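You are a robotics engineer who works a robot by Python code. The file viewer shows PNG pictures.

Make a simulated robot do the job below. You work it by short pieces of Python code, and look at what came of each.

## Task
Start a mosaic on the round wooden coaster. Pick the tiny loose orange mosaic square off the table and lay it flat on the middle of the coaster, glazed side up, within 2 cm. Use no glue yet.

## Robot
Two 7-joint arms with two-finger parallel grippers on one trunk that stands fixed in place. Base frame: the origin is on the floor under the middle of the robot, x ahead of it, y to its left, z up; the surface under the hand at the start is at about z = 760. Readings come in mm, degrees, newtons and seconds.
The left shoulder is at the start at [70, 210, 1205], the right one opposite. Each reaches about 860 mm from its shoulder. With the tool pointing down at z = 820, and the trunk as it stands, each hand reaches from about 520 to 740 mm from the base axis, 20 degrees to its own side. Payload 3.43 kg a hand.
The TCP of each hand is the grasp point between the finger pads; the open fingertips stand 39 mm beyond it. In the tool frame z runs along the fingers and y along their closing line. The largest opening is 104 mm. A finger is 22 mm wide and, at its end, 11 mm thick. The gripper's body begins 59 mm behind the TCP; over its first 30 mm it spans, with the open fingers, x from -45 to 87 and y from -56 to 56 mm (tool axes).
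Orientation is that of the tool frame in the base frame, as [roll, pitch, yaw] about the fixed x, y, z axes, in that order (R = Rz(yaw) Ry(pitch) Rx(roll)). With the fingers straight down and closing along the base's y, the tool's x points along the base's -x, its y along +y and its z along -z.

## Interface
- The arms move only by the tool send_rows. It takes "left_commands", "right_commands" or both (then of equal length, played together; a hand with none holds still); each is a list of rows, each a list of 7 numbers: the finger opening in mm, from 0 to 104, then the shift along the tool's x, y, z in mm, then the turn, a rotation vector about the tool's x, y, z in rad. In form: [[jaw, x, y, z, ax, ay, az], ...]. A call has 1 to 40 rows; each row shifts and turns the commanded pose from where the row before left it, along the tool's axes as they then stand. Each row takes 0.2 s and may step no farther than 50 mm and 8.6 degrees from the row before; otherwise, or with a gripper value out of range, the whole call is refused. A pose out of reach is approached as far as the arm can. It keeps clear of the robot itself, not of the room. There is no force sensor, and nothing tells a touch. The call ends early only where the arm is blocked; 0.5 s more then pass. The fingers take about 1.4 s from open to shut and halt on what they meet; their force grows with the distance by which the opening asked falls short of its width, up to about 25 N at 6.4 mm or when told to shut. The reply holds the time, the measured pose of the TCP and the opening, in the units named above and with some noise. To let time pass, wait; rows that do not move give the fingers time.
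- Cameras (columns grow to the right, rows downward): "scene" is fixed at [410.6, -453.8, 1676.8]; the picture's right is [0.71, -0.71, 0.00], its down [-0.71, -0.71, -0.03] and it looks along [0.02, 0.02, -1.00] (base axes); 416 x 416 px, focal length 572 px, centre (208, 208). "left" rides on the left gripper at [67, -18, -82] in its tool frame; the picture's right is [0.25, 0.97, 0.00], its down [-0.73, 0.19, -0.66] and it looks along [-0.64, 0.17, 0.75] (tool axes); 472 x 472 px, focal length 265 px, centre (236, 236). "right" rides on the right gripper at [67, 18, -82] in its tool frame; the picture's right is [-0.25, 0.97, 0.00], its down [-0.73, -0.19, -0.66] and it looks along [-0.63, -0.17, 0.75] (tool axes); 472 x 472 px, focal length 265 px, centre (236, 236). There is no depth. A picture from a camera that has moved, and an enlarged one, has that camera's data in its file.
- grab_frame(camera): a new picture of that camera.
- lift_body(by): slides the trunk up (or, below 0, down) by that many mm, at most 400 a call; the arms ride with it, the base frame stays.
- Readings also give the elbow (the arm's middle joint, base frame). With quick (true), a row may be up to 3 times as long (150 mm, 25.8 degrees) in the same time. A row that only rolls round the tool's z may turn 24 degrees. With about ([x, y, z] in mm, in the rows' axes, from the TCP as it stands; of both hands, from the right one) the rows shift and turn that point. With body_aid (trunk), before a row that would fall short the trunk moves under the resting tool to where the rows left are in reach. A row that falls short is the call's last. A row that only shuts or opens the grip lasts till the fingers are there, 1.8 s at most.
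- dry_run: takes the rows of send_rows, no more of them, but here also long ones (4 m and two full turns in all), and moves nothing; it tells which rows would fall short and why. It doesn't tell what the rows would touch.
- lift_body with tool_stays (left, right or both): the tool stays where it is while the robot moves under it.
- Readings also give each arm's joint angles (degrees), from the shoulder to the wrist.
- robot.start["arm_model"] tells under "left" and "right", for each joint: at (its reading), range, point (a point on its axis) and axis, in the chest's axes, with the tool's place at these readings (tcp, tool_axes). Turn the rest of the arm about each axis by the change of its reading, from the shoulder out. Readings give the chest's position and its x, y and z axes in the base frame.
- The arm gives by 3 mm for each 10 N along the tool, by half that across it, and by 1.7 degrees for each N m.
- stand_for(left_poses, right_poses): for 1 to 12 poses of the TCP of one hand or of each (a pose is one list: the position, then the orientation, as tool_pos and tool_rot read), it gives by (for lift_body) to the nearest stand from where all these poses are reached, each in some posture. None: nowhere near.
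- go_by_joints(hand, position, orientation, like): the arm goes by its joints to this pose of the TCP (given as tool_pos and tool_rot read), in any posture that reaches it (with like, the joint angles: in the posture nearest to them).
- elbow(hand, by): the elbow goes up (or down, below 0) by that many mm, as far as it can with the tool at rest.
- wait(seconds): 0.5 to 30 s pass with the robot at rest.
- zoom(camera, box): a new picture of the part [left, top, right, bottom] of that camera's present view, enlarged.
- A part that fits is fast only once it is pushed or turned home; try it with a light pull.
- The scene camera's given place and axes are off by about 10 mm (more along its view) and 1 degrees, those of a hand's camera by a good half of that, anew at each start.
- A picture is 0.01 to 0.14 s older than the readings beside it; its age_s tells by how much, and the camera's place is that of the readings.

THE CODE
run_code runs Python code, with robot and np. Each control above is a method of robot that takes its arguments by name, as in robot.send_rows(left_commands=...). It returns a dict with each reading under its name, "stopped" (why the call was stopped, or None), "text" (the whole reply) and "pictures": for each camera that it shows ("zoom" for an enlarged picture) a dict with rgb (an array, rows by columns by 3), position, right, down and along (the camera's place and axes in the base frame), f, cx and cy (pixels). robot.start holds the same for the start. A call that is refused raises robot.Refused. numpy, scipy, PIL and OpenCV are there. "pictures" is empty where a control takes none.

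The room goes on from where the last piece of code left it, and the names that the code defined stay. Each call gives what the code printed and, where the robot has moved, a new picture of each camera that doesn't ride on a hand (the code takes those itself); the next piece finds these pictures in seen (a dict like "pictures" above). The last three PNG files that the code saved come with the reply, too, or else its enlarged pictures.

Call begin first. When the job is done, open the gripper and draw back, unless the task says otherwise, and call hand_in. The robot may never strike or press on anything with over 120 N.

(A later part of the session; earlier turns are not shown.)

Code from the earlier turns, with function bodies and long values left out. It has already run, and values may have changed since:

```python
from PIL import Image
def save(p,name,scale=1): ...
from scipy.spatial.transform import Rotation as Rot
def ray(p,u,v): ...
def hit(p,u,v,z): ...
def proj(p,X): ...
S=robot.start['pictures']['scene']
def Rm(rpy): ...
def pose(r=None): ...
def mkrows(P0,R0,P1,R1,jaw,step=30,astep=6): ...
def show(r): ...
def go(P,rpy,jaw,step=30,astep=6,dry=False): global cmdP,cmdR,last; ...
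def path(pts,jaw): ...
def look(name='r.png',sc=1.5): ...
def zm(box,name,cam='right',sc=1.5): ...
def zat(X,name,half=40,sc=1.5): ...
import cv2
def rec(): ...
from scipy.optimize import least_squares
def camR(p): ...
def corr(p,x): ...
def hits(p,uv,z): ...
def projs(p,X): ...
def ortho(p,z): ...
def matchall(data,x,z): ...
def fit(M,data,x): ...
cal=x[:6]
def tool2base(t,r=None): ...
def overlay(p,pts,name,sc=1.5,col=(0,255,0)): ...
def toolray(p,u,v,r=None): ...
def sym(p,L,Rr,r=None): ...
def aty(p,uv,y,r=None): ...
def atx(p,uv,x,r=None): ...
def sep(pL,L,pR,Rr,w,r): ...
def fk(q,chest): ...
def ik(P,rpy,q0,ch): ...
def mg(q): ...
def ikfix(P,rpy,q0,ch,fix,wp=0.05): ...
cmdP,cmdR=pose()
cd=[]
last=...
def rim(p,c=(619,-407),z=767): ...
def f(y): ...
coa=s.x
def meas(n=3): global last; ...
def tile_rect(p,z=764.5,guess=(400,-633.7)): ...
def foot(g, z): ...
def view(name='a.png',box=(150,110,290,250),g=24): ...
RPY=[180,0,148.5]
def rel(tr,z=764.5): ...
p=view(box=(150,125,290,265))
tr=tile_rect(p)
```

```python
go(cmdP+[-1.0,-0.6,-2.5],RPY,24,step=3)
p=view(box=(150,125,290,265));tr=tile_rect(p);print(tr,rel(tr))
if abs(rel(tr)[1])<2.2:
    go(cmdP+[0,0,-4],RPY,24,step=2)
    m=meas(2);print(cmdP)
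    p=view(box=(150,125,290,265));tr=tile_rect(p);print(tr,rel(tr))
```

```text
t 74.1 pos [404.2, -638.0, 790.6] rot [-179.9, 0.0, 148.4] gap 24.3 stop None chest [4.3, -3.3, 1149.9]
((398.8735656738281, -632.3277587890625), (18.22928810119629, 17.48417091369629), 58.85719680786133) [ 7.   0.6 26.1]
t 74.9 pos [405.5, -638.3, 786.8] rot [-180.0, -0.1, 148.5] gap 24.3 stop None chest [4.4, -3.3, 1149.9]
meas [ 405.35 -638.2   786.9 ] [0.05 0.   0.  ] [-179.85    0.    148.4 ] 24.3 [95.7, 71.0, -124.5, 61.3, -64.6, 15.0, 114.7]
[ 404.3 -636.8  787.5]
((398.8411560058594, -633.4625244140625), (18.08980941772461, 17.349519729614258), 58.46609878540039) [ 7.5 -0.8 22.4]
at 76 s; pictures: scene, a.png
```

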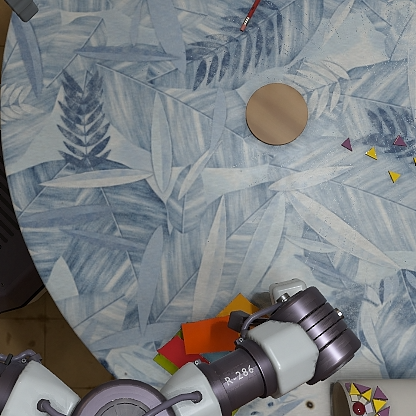

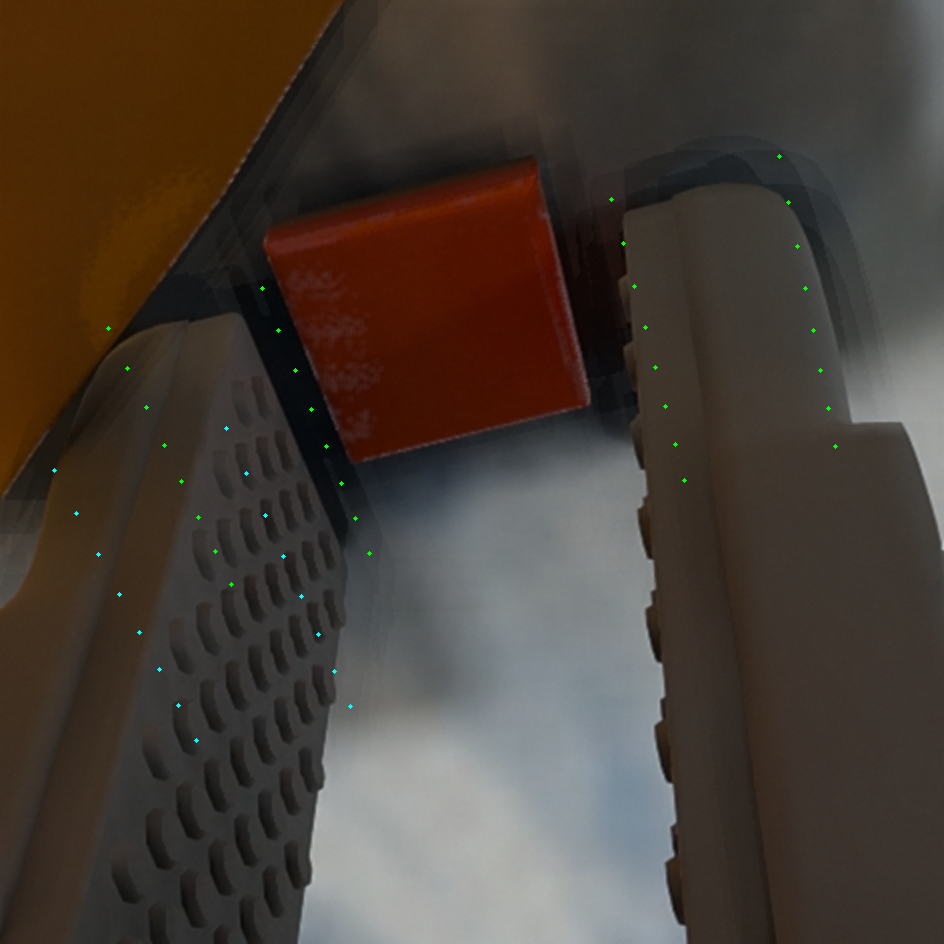

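```python
for i in range(4):
    go(cmdP+[0,0,-1],RPY,24,step=2)
    last=robot.wait(seconds=0.5)
    p=view(box=(150,125,290,265));tr=tile_rect(p);print('cmd',cmdP[2],'meas',last['right_tool_pos'],np.round(tr[1],2),rel(tr), last['right_joint angles'])
    if last['right_tool_pos'][2]-cmdP[2]>0.9: break
```

```text
t 76.5 pos [404.8, -637.2, 785.1] rot [-179.8, 0.0, 148.4] gap 24.3 stop None chest [4.3, -3.2, 1149.9]
cmd 786.5 meas [404.9, -637.1, 785.2] [18.3  17.62] [ 6.7 -0.2 20.7] [95.4, 71.0, -124.4, 61.4, -64.3, 15.0, 114.9]
t 77.5 pos [405.0, -637.0, 785.1] rot [-180.0, 0.0, 148.5] gap 24.3 stop None chest [4.3, -3.2, 1149.9]
cmd 785.5 meas [404.7, -636.9, 784.8] [18.24 17.53] [ 6.5 -0.3 20.3] [95.3, 71.0, -124.4, 61.5, -64.3, 14.9, 115.0]
t 78.5 pos [404.9, -637.1, 784.6] rot [-180.0, 0.0, 148.5] gap 24.1 stop None chest [3.5, -3.2, 1150.2]
cmd 784.5 meas [405.0, -637.1, 784.6] [18.28 17.58] [ 6.8  0.1 20.1] [95.1, 70.8, -124.4, 61.0, -64.1, 15.2, 114.8]
t 79.6 pos [405.0, -637.1, 784.6] rot [-180.0, 0.0, 148.5] gap 24.1 stop None chest [3.1, -2.7, 1150.2]
cmd 783.5 meas [405.0, -637.1, 784.6] [18.22 17.52] [ 6.8  0.1 20.1] [94.9, 70.7, -124.4, 60.8, -64.1, 15.4, 114.7]
at 80 s; pictures: scene, a.png
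```

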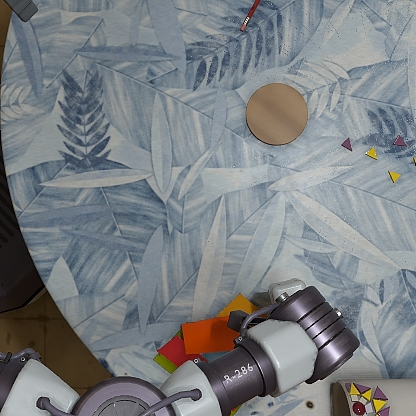

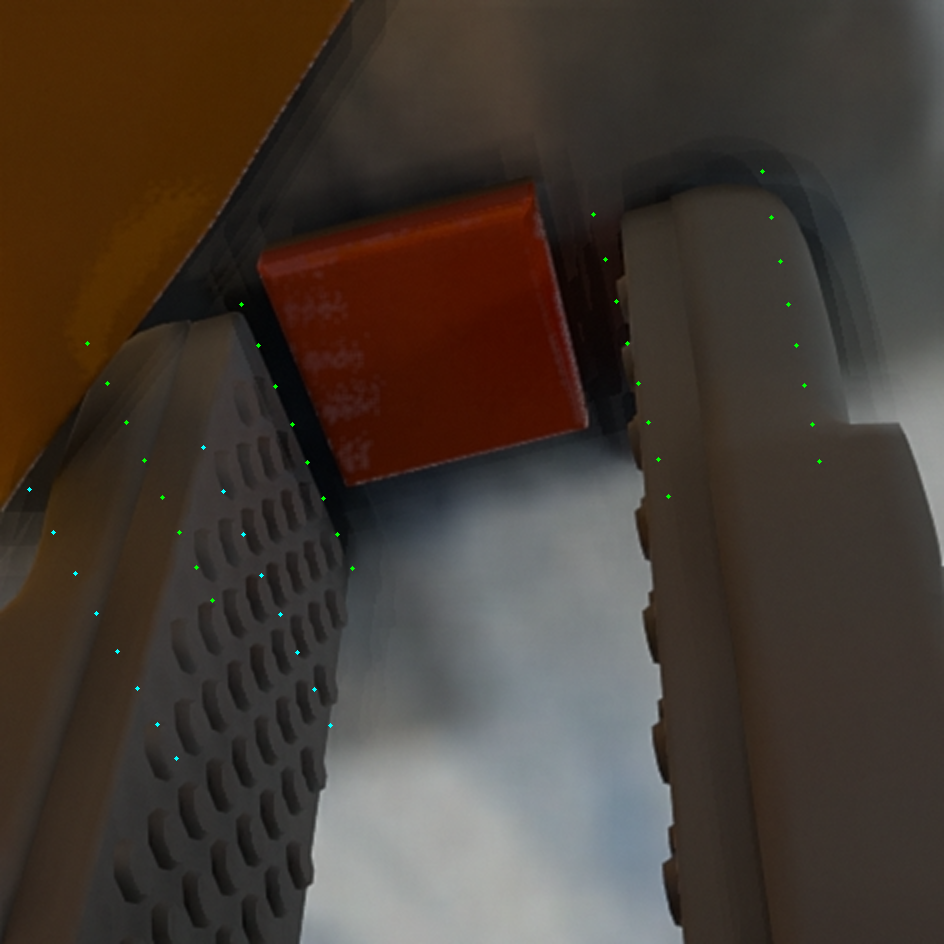

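```python
last=robot.send_rows(right_commands=[[13.5,0,0,0,0,0,0]]);show(last)
last=robot.wait(seconds=0.8);show(last)
p=zm([150,125,290,265],'a.png',sc=2);tr=tile_rect(p);print(tr,rel(tr));grip0=p
```

```text
t 81.0 pos [406.2, -638.6, 783.1] rot [-180.0, -0.1, 148.5] gap 17.5 stop None chest [3.8, -3.5, 1150.1]
t 81.8 pos [406.1, -638.4, 783.1] rot [-180.0, -0.1, 148.5] gap 17.5 stop None chest [3.9, -3.6, 1150.1]
((400.9483947753906, -633.214111328125), (18.339542388916016, 17.623485565185547), 58.31717300415039) [ 6.6  0.2 18.6]
at 82 s; pictures: scene, a.png
```

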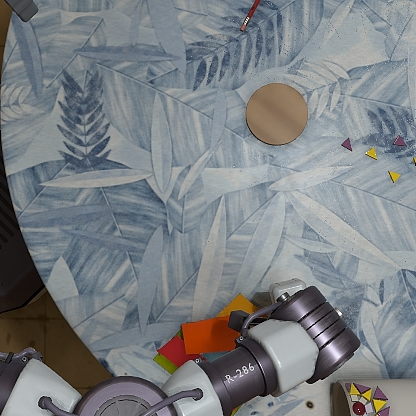

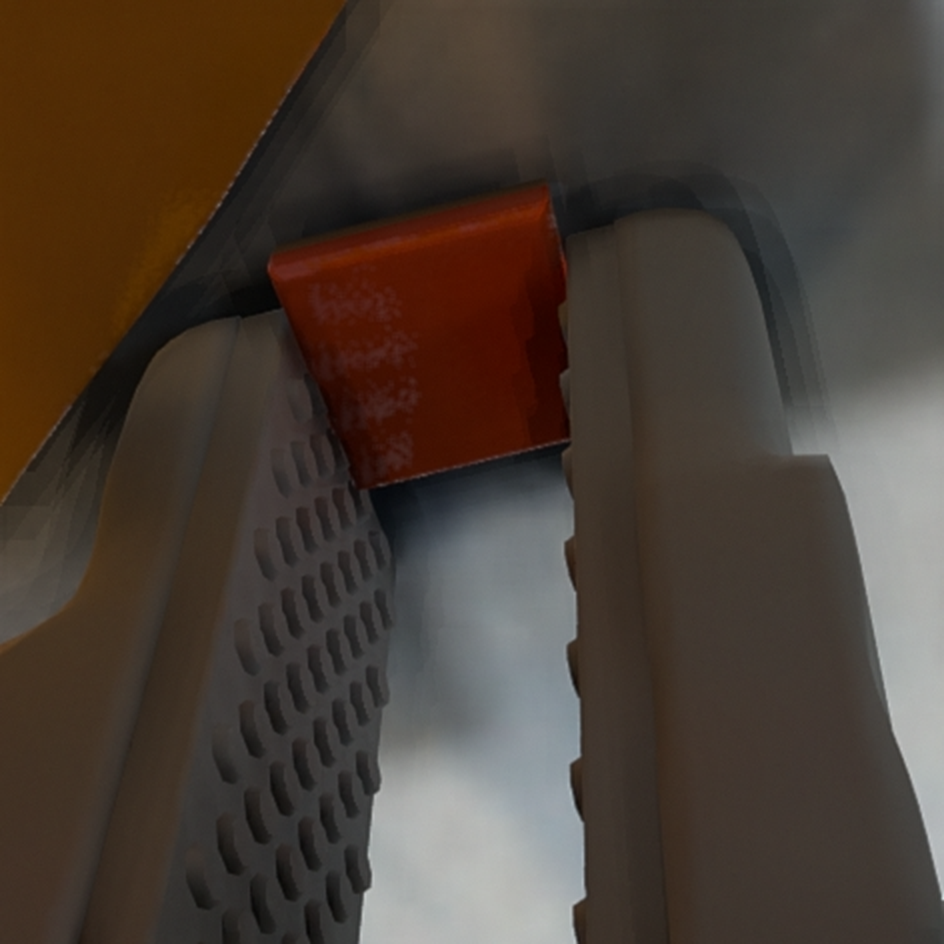

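```python
go(cmdP+[1,0,6],RPY,13.5,step=2)
p=zm([150,125,290,265],'a.png',sc=1.5)
go(cmdP+[4,0,45],RPY,13.5,step=7)
p=zm([150,125,290,265],'b.png',sc=1.5)
P,R=pose();tr=tile_rect(p,z=P[2]-18.6,guess=(P+R@[7,1.5,18.6])[:2]);print(tr,rel(tr,P[2]-18.6))
look('c.png')
```

```text
t 82.9 pos [406.6, -638.9, 789.3] rot [180.0, -0.1, 148.5] gap 17.5 stop None chest [3.9, -3.7, 1150.1]
t 84.7 pos [409.6, -638.7, 833.4] rot [179.9, -0.1, 148.5] gap 17.5 stop None chest [3.8, -3.7, 1150.1]
((399.3001403808594, -630.7974853515625), (18.15007972717285, 8.480447769165039), 58.204524993896484) [12.4 -0.2 18.6]
at 85 s; pictures: scene, a.png, b.png, c.png
```

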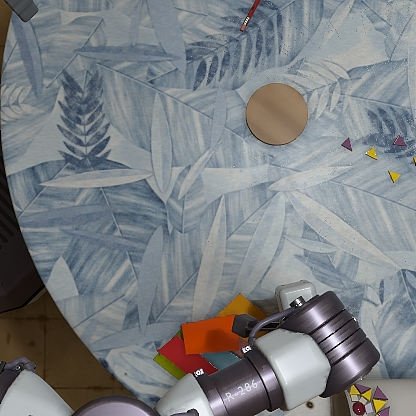

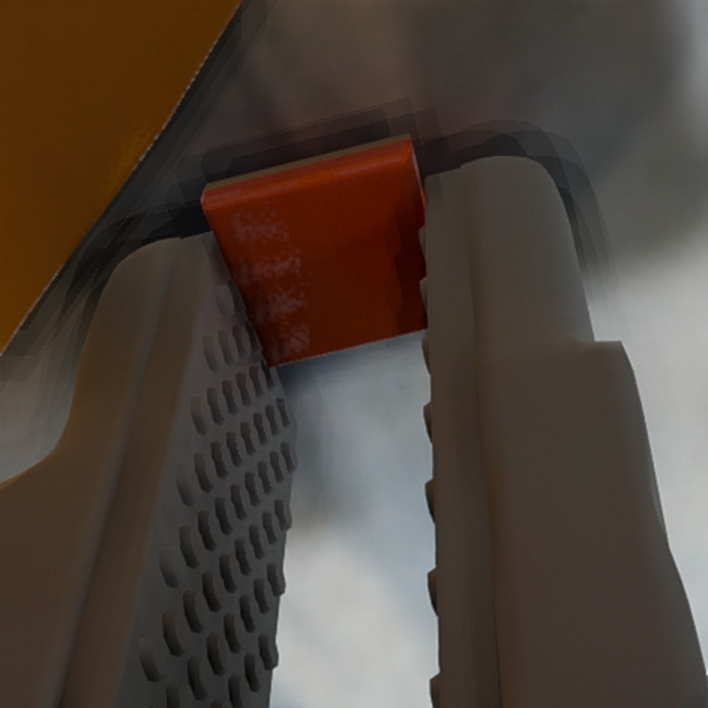

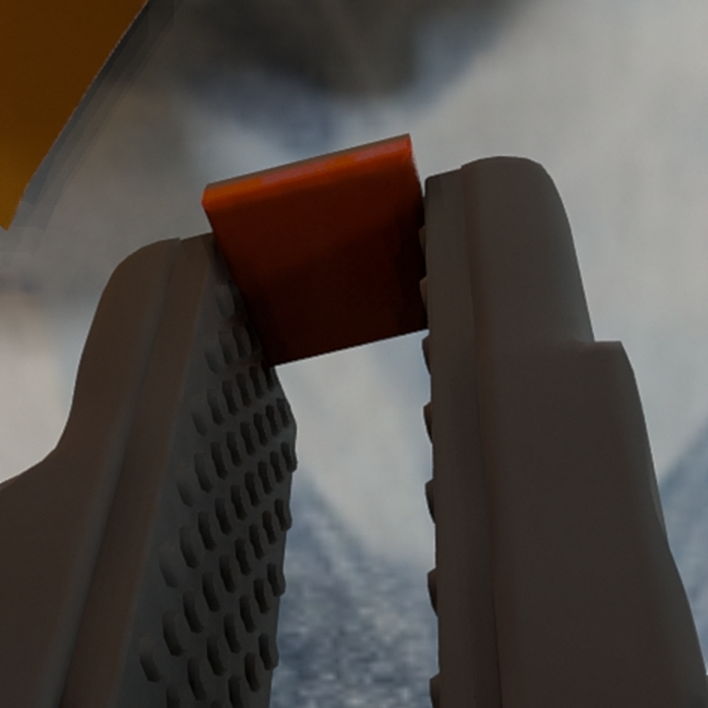

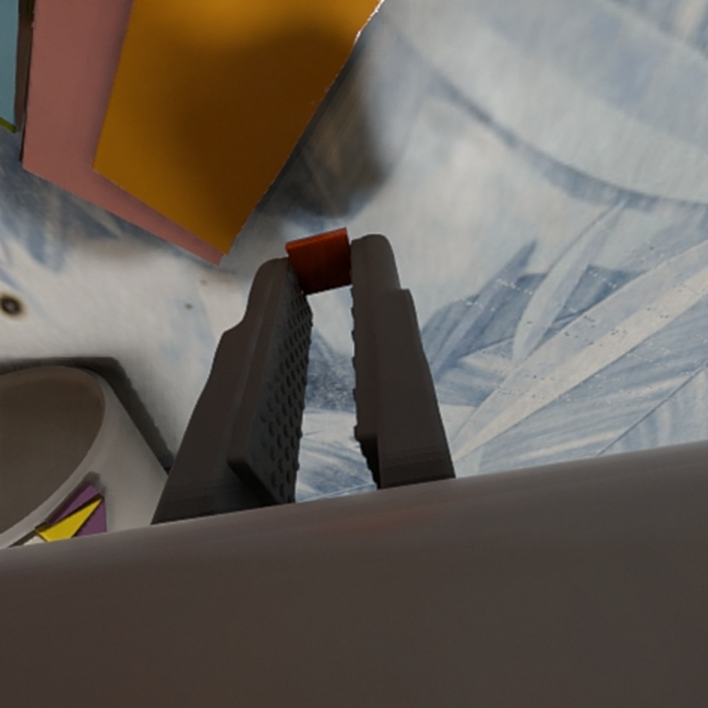

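```python
RP2=[180,0,160]
off=np.array([7.1,1.7,0])
T=np.array([coa[0],coa[1],0])-Rm(RP2)@off;print(T)
go([T[0]-1.5,T[1],832],RP2,13.5,step=20,dry=True)
r=go([T[0]-1.5,T[1],832],RP2,13.5,step=20);print(r['right_joint angles'])
last=robot.wait(seconds=0.5)
p=look('c.png');cd.append(p)
def coaster_now(p,z=769):
    uv=rim(p);X=hits(corr(p,cal),uv,z)[:,:2]
    s=least_squares(lambda y:np.linalg.norm(X-y[:2],axis=1)-y[2],[618,-406,50],loss='cauchy',f_scale=0.4);return s.x
print(coaster_now(p),tool2base(off))
p=zm([150,125,290,265],'b.png',sc=1.5)
```

```text
[ 6.24196286e+02 -4.10284185e+02 -2.08189956e-16]
every row is in reach
t 88.4 pos [625.4, -413.2, 829.1] rot [-179.8, -0.2, 160.0] gap 17.5 stop None chest [5.7, -1.6, 1146.4]
[93.1, 27.9, -125.2, 34.6, -71.5, 28.7, 120.7]
[ 617.95515657 -406.66312793   49.77727576] [ 620.00962105 -407.67418389  830.10942478]
at 89 s; pictures: scene, c.png, b.png
```

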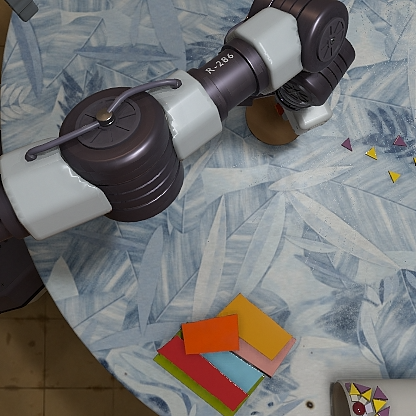

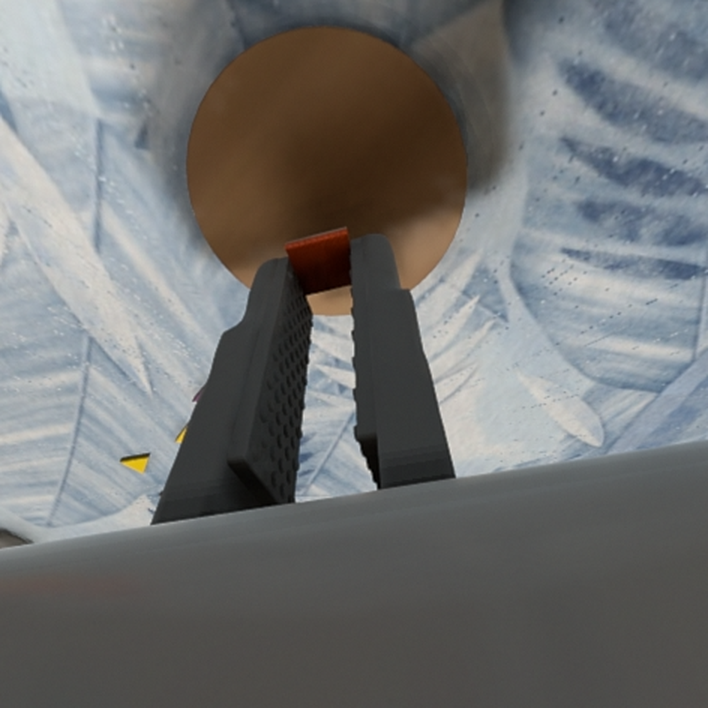

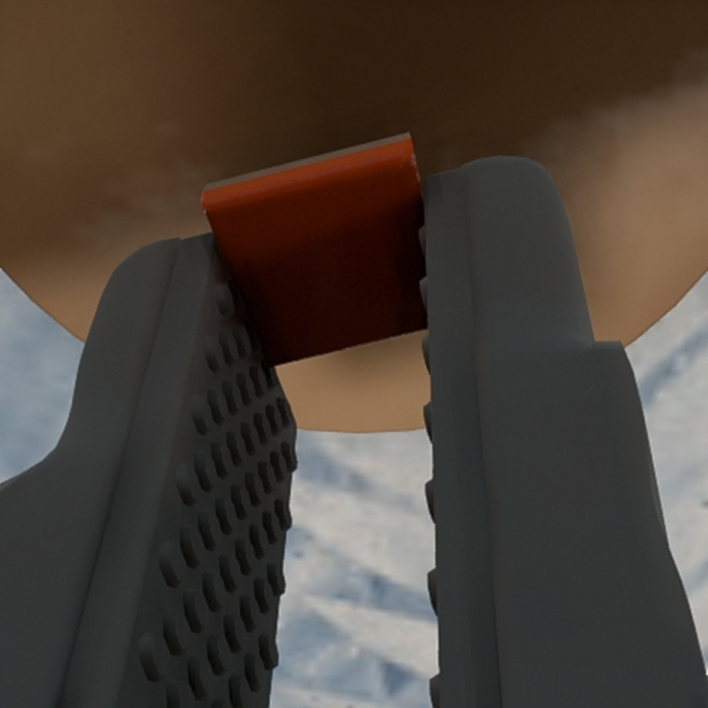

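```python
go(cmdP+[-1.2,1.2,-22],RP2,13.5,step=7)
go(cmdP+[0,0,796-pose()[0][2]],RP2,13.5,step=3)
last=robot.wait(seconds=0.5);print(cmdP,last['right_tool_pos'],last['right_joint angles'])
p=look('c.png');cd.append(p)
print(coaster_now(p),tool2base(off+[0,0,22.5]))
RM=[rim(p) for p in cd]
def f(y): return np.concatenate([np.linalg.norm(hits(corr(p,cal),uv,y[2])[:,:2]-y[:2],axis=1)-y[3] for p,uv in zip(cd,RM)])
s=least_squares(f,[619,-407,768,50],loss='cauchy',f_scale=0.3);print(s.x)
```

```text
t 91.0 pos [622.3, -411.8, 808.4] rot [-179.8, -0.1, 160.0] gap 17.5 stop None chest [5.0, -2.8, 1147.1]
t 92.3 pos [622.4, -410.5, 795.3] rot [-179.9, -0.2, 160.0] gap 17.5 stop None chest [5.1, -2.6, 1147.1]
[ 621.49628645 -409.08418492  797.6       ] [622.5, -410.6, 795.5] [89.0, 27.9, -123.4, 33.8, -68.7, 26.9, 121.4]
[ 619.13672683 -406.98797678   50.23227509] [ 616.35928839 -406.59765444  773.00949332]
[ 618.03100098 -406.32653439  769.2661571    49.79627517]
at 93 s; pictures: scene, c.png
```

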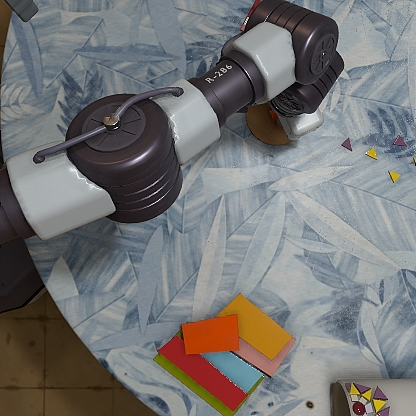

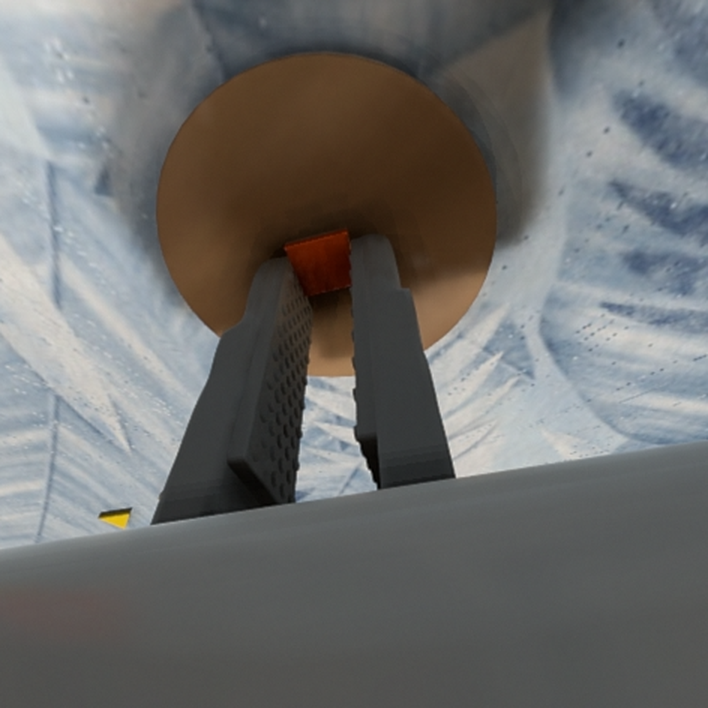

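```python
go(cmdP+[1.8,-0.3,-1.5],RP2,13.5,step=3)
for i in range(7):
    go(cmdP+[0,0,-1],RP2,13.5,step=2)
    last=robot.wait(seconds=0.5);d=last['right_tool_pos'][2]-cmdP[2]
    print('cmd',round(cmdP[2],1),'meas',last['right_tool_pos'],'diff',round(d,1))
    if d>-0.8: break
p=zm([150,125,290,265],'b.png',sc=2)
```

```text
t 93.4 pos [625.4, -411.0, 793.7] rot [-180.0, -0.2, 159.9] gap 17.5 stop None chest [5.2, -2.5, 1147.1]
t 93.9 pos [624.7, -411.2, 792.9] rot [-179.8, -0.1, 160.0] gap 17.5 stop None chest [5.0, -2.6, 1147.1]
cmd 795.1 meas [624.7, -411.2, 792.9] diff -2.2
t 94.8 pos [624.9, -411.2, 792.9] rot [-179.9, -0.1, 160.0] gap 17.5 stop None chest [4.5, -2.3, 1147.2]
cmd 794.1 meas [624.9, -411.2, 792.9] diff -1.2
t 95.8 pos [625.0, -411.3, 792.9] rot [-179.9, -0.1, 160.0] gap 17.5 stop None chest [4.0, -1.8, 1146.0]
cmd 793.1 meas [625.0, -411.3, 792.9] diff -0.2
at 96 s; pictures: scene, b.png
```

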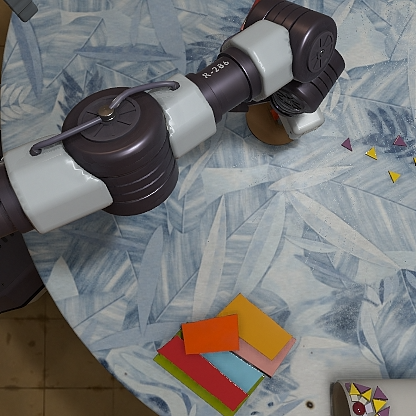

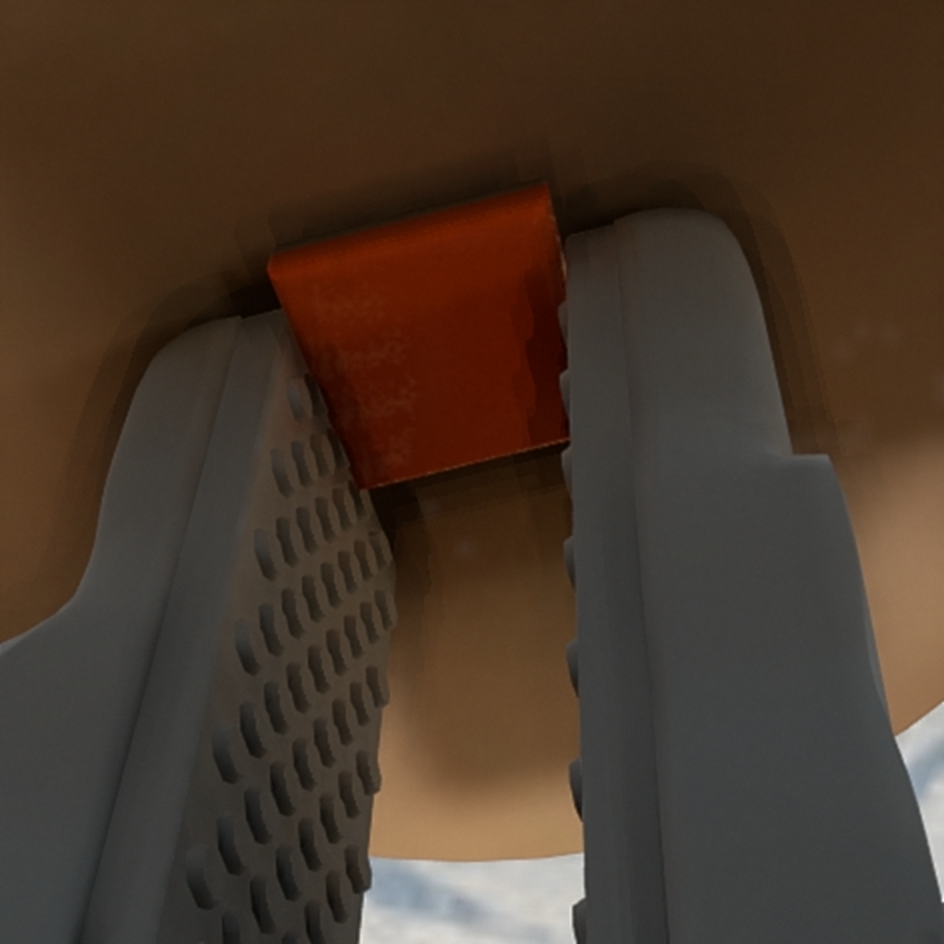

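```python
go(cmdP+[0,0,1.8],RP2,13.5,step=3)
last=robot.send_rows(right_commands=[[25,0,0,0,0,0,0]]);show(last)
p=zm([150,125,290,265],'a.png',sc=1.5)
go(cmdP+[0,0,8],RP2,25,step=2)
go(cmdP+[0,0,35],RP2,25,step=10)
go(cmdP+[0,0,10],RP2,70,step=10)
last=robot.wait(seconds=1)
p=look('c.png')
print(coaster_now(p,770.5),tile_rect(p,z=774,guess=(618,-406)))
z=zat([618,-406,773],'b.png')
```

```text
t 96.7 pos [625.1, -411.3, 792.9] rot [-179.9, -0.1, 159.9] gap 17.5 stop None chest [4.4, -2.0, 1145.9]
t 97.3 pos [626.8, -410.4, 794.4] rot [180.0, -0.1, 159.9] gap 24.4 stop None chest [4.2, -1.8, 1146.0]
t 98.3 pos [626.0, -411.0, 798.5] rot [180.0, -0.2, 159.9] gap 24.8 stop None chest [5.2, -2.9, 1146.3]
t 99.5 pos [626.2, -411.2, 835.7] rot [180.0, -0.2, 159.9] gap 24.8 stop None chest [5.0, -2.9, 1146.3]
t 100.4 pos [625.5, -411.7, 844.8] rot [-179.8, 0.1, 160.0] gap 69.5 stop None chest [5.3, -3.1, 1146.3]
[ 619.49248863 -405.18977142   49.32804746] ((619.9417724609375, -405.034423828125), (19.431137084960938, 18.018095016479492), 70.6159896850586)
at 101 s; pictures: scene, a.png, c.png, b.png
```

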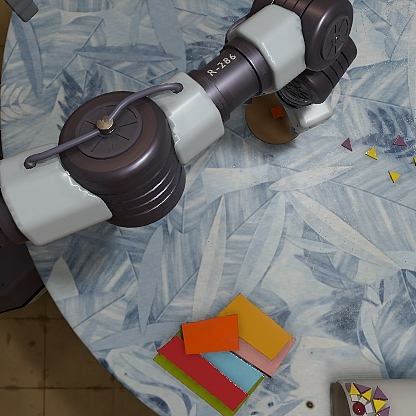

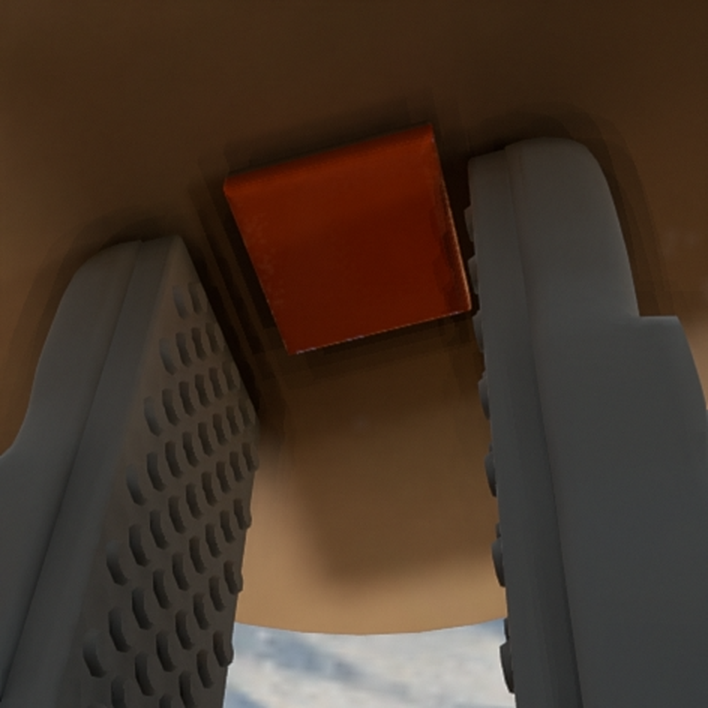

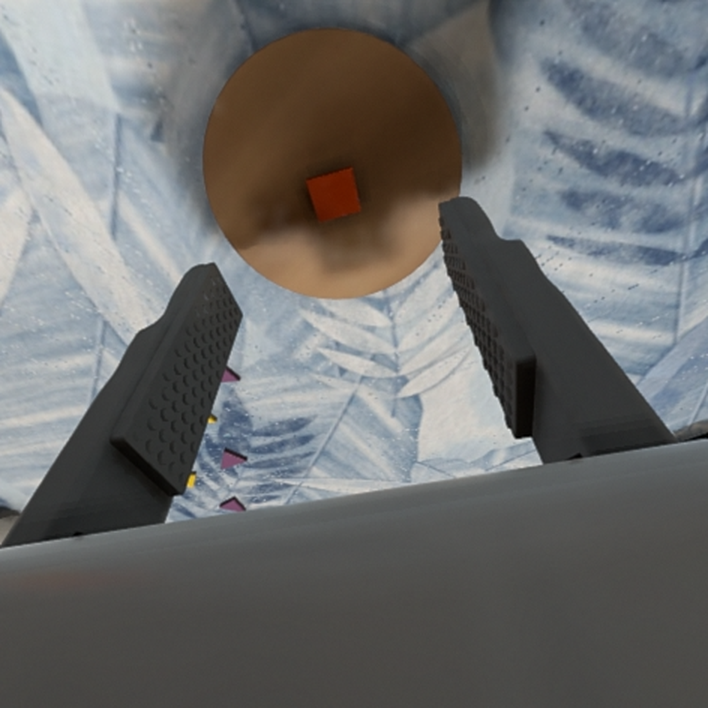

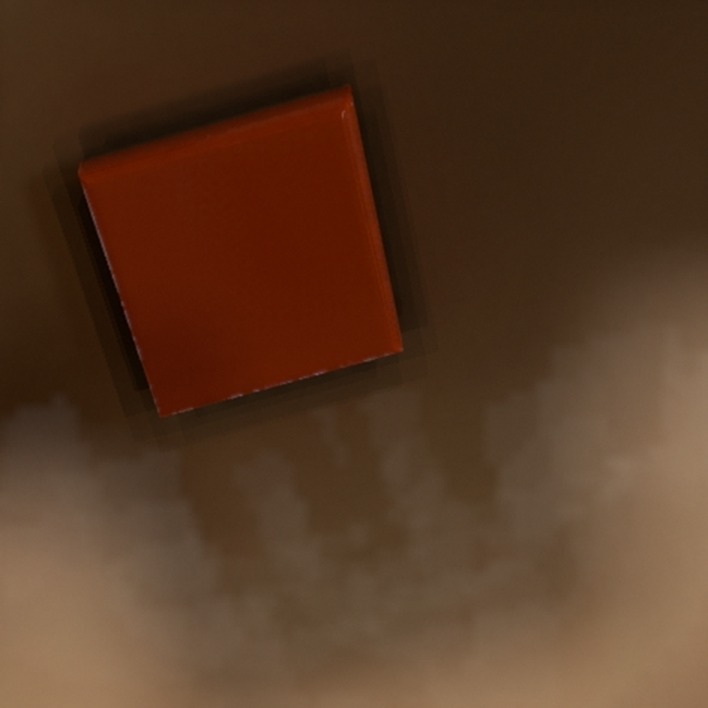

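```python
rows=mkrows(cmdP,cmdR,np.array([450,-590,890.]),Rm([180,0,155]),104)
t=robot.dry_run(right_commands=rows)['text'];print(t)
if t.startswith('every'):
    go([450,-590,890],[180,0,155],104,step=25)
last=robot.lift_body(by=100);show(last)
robot.wait(seconds=1)
S2=robot.grab_frame(camera='scene')['pictures']['scene']
Image.fromarray(np.hstack([S['rgb'],S2['rgb']]).astype(np.uint8)).resize((1664,832),Image.LANCZOS).save('w.png')
z=zm([237,74,317,154],'b.png',cam='scene',sc=2)
look('c.png')
```

```text
every row is in reach
t 104.8 pos [450.7, -592.0, 887.9] rot [-179.9, -0.3, 155.3] gap 103.9 stop None chest [5.3, -3.0, 1149.2]
t 106.6 pos [452.3, -591.9, 985.5] rot [-179.9, -0.3, 155.3] gap 103.9 stop None chest [5.4, -3.6, 1249.5]
at 108 s; pictures: scene, w.png, b.png, c.png
```

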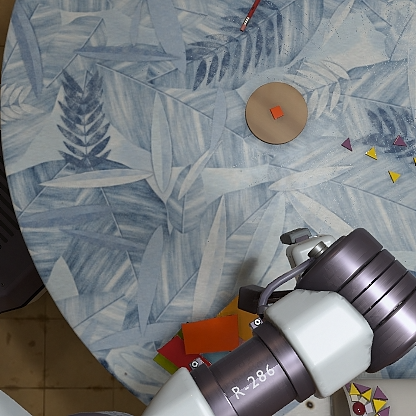

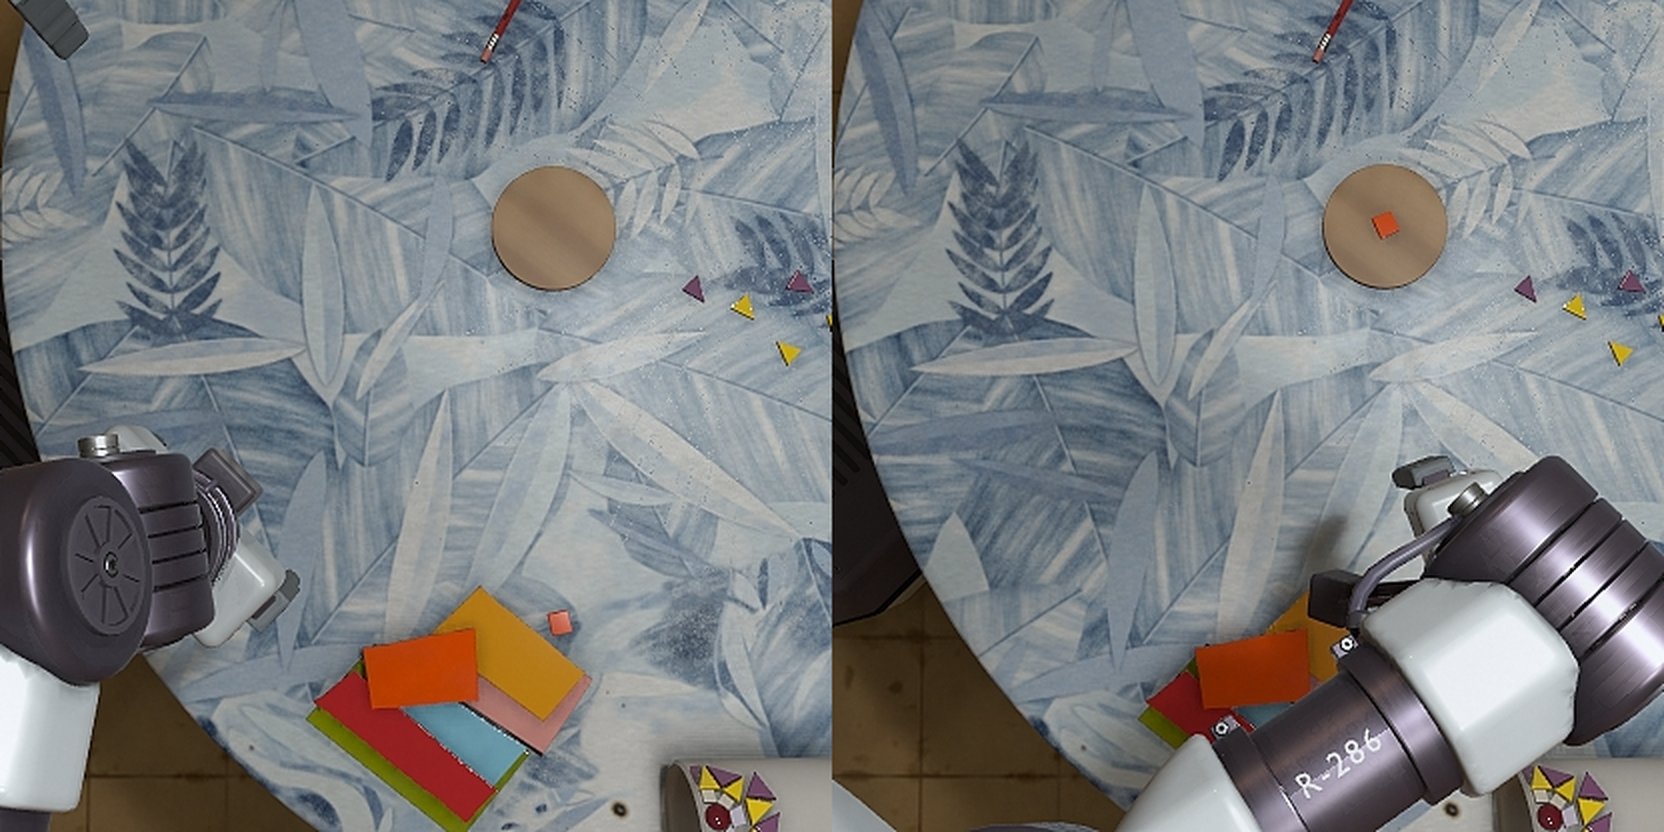

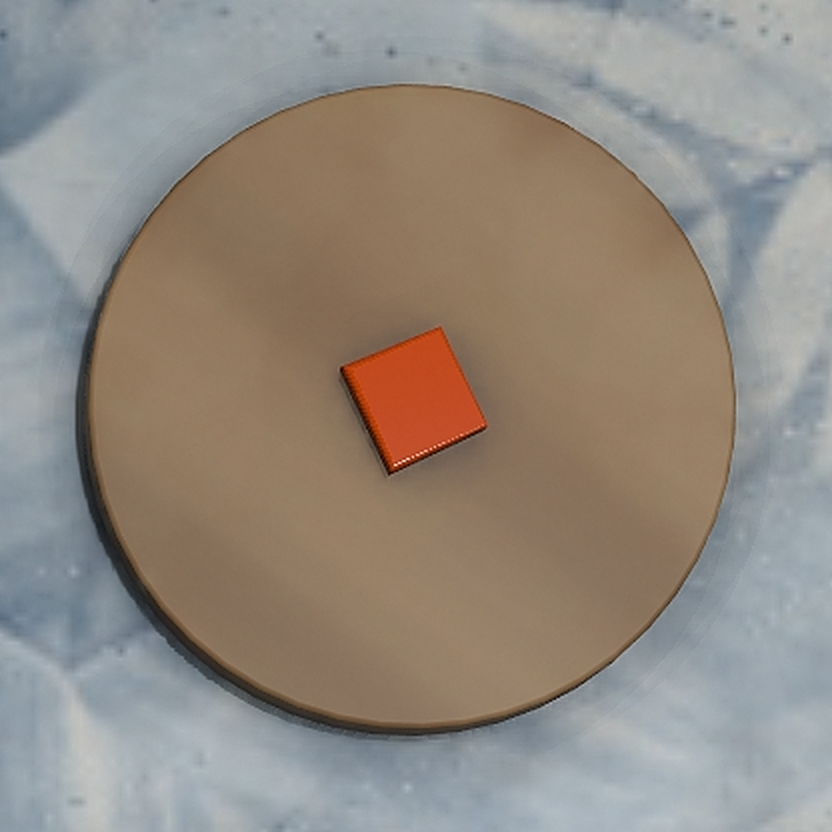

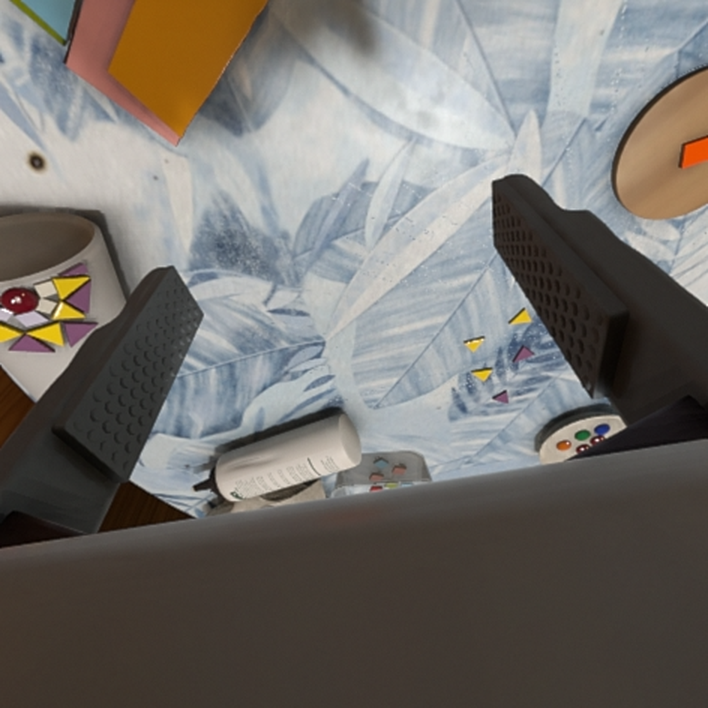

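Request:
hand_in()

```text
Handed in.
```

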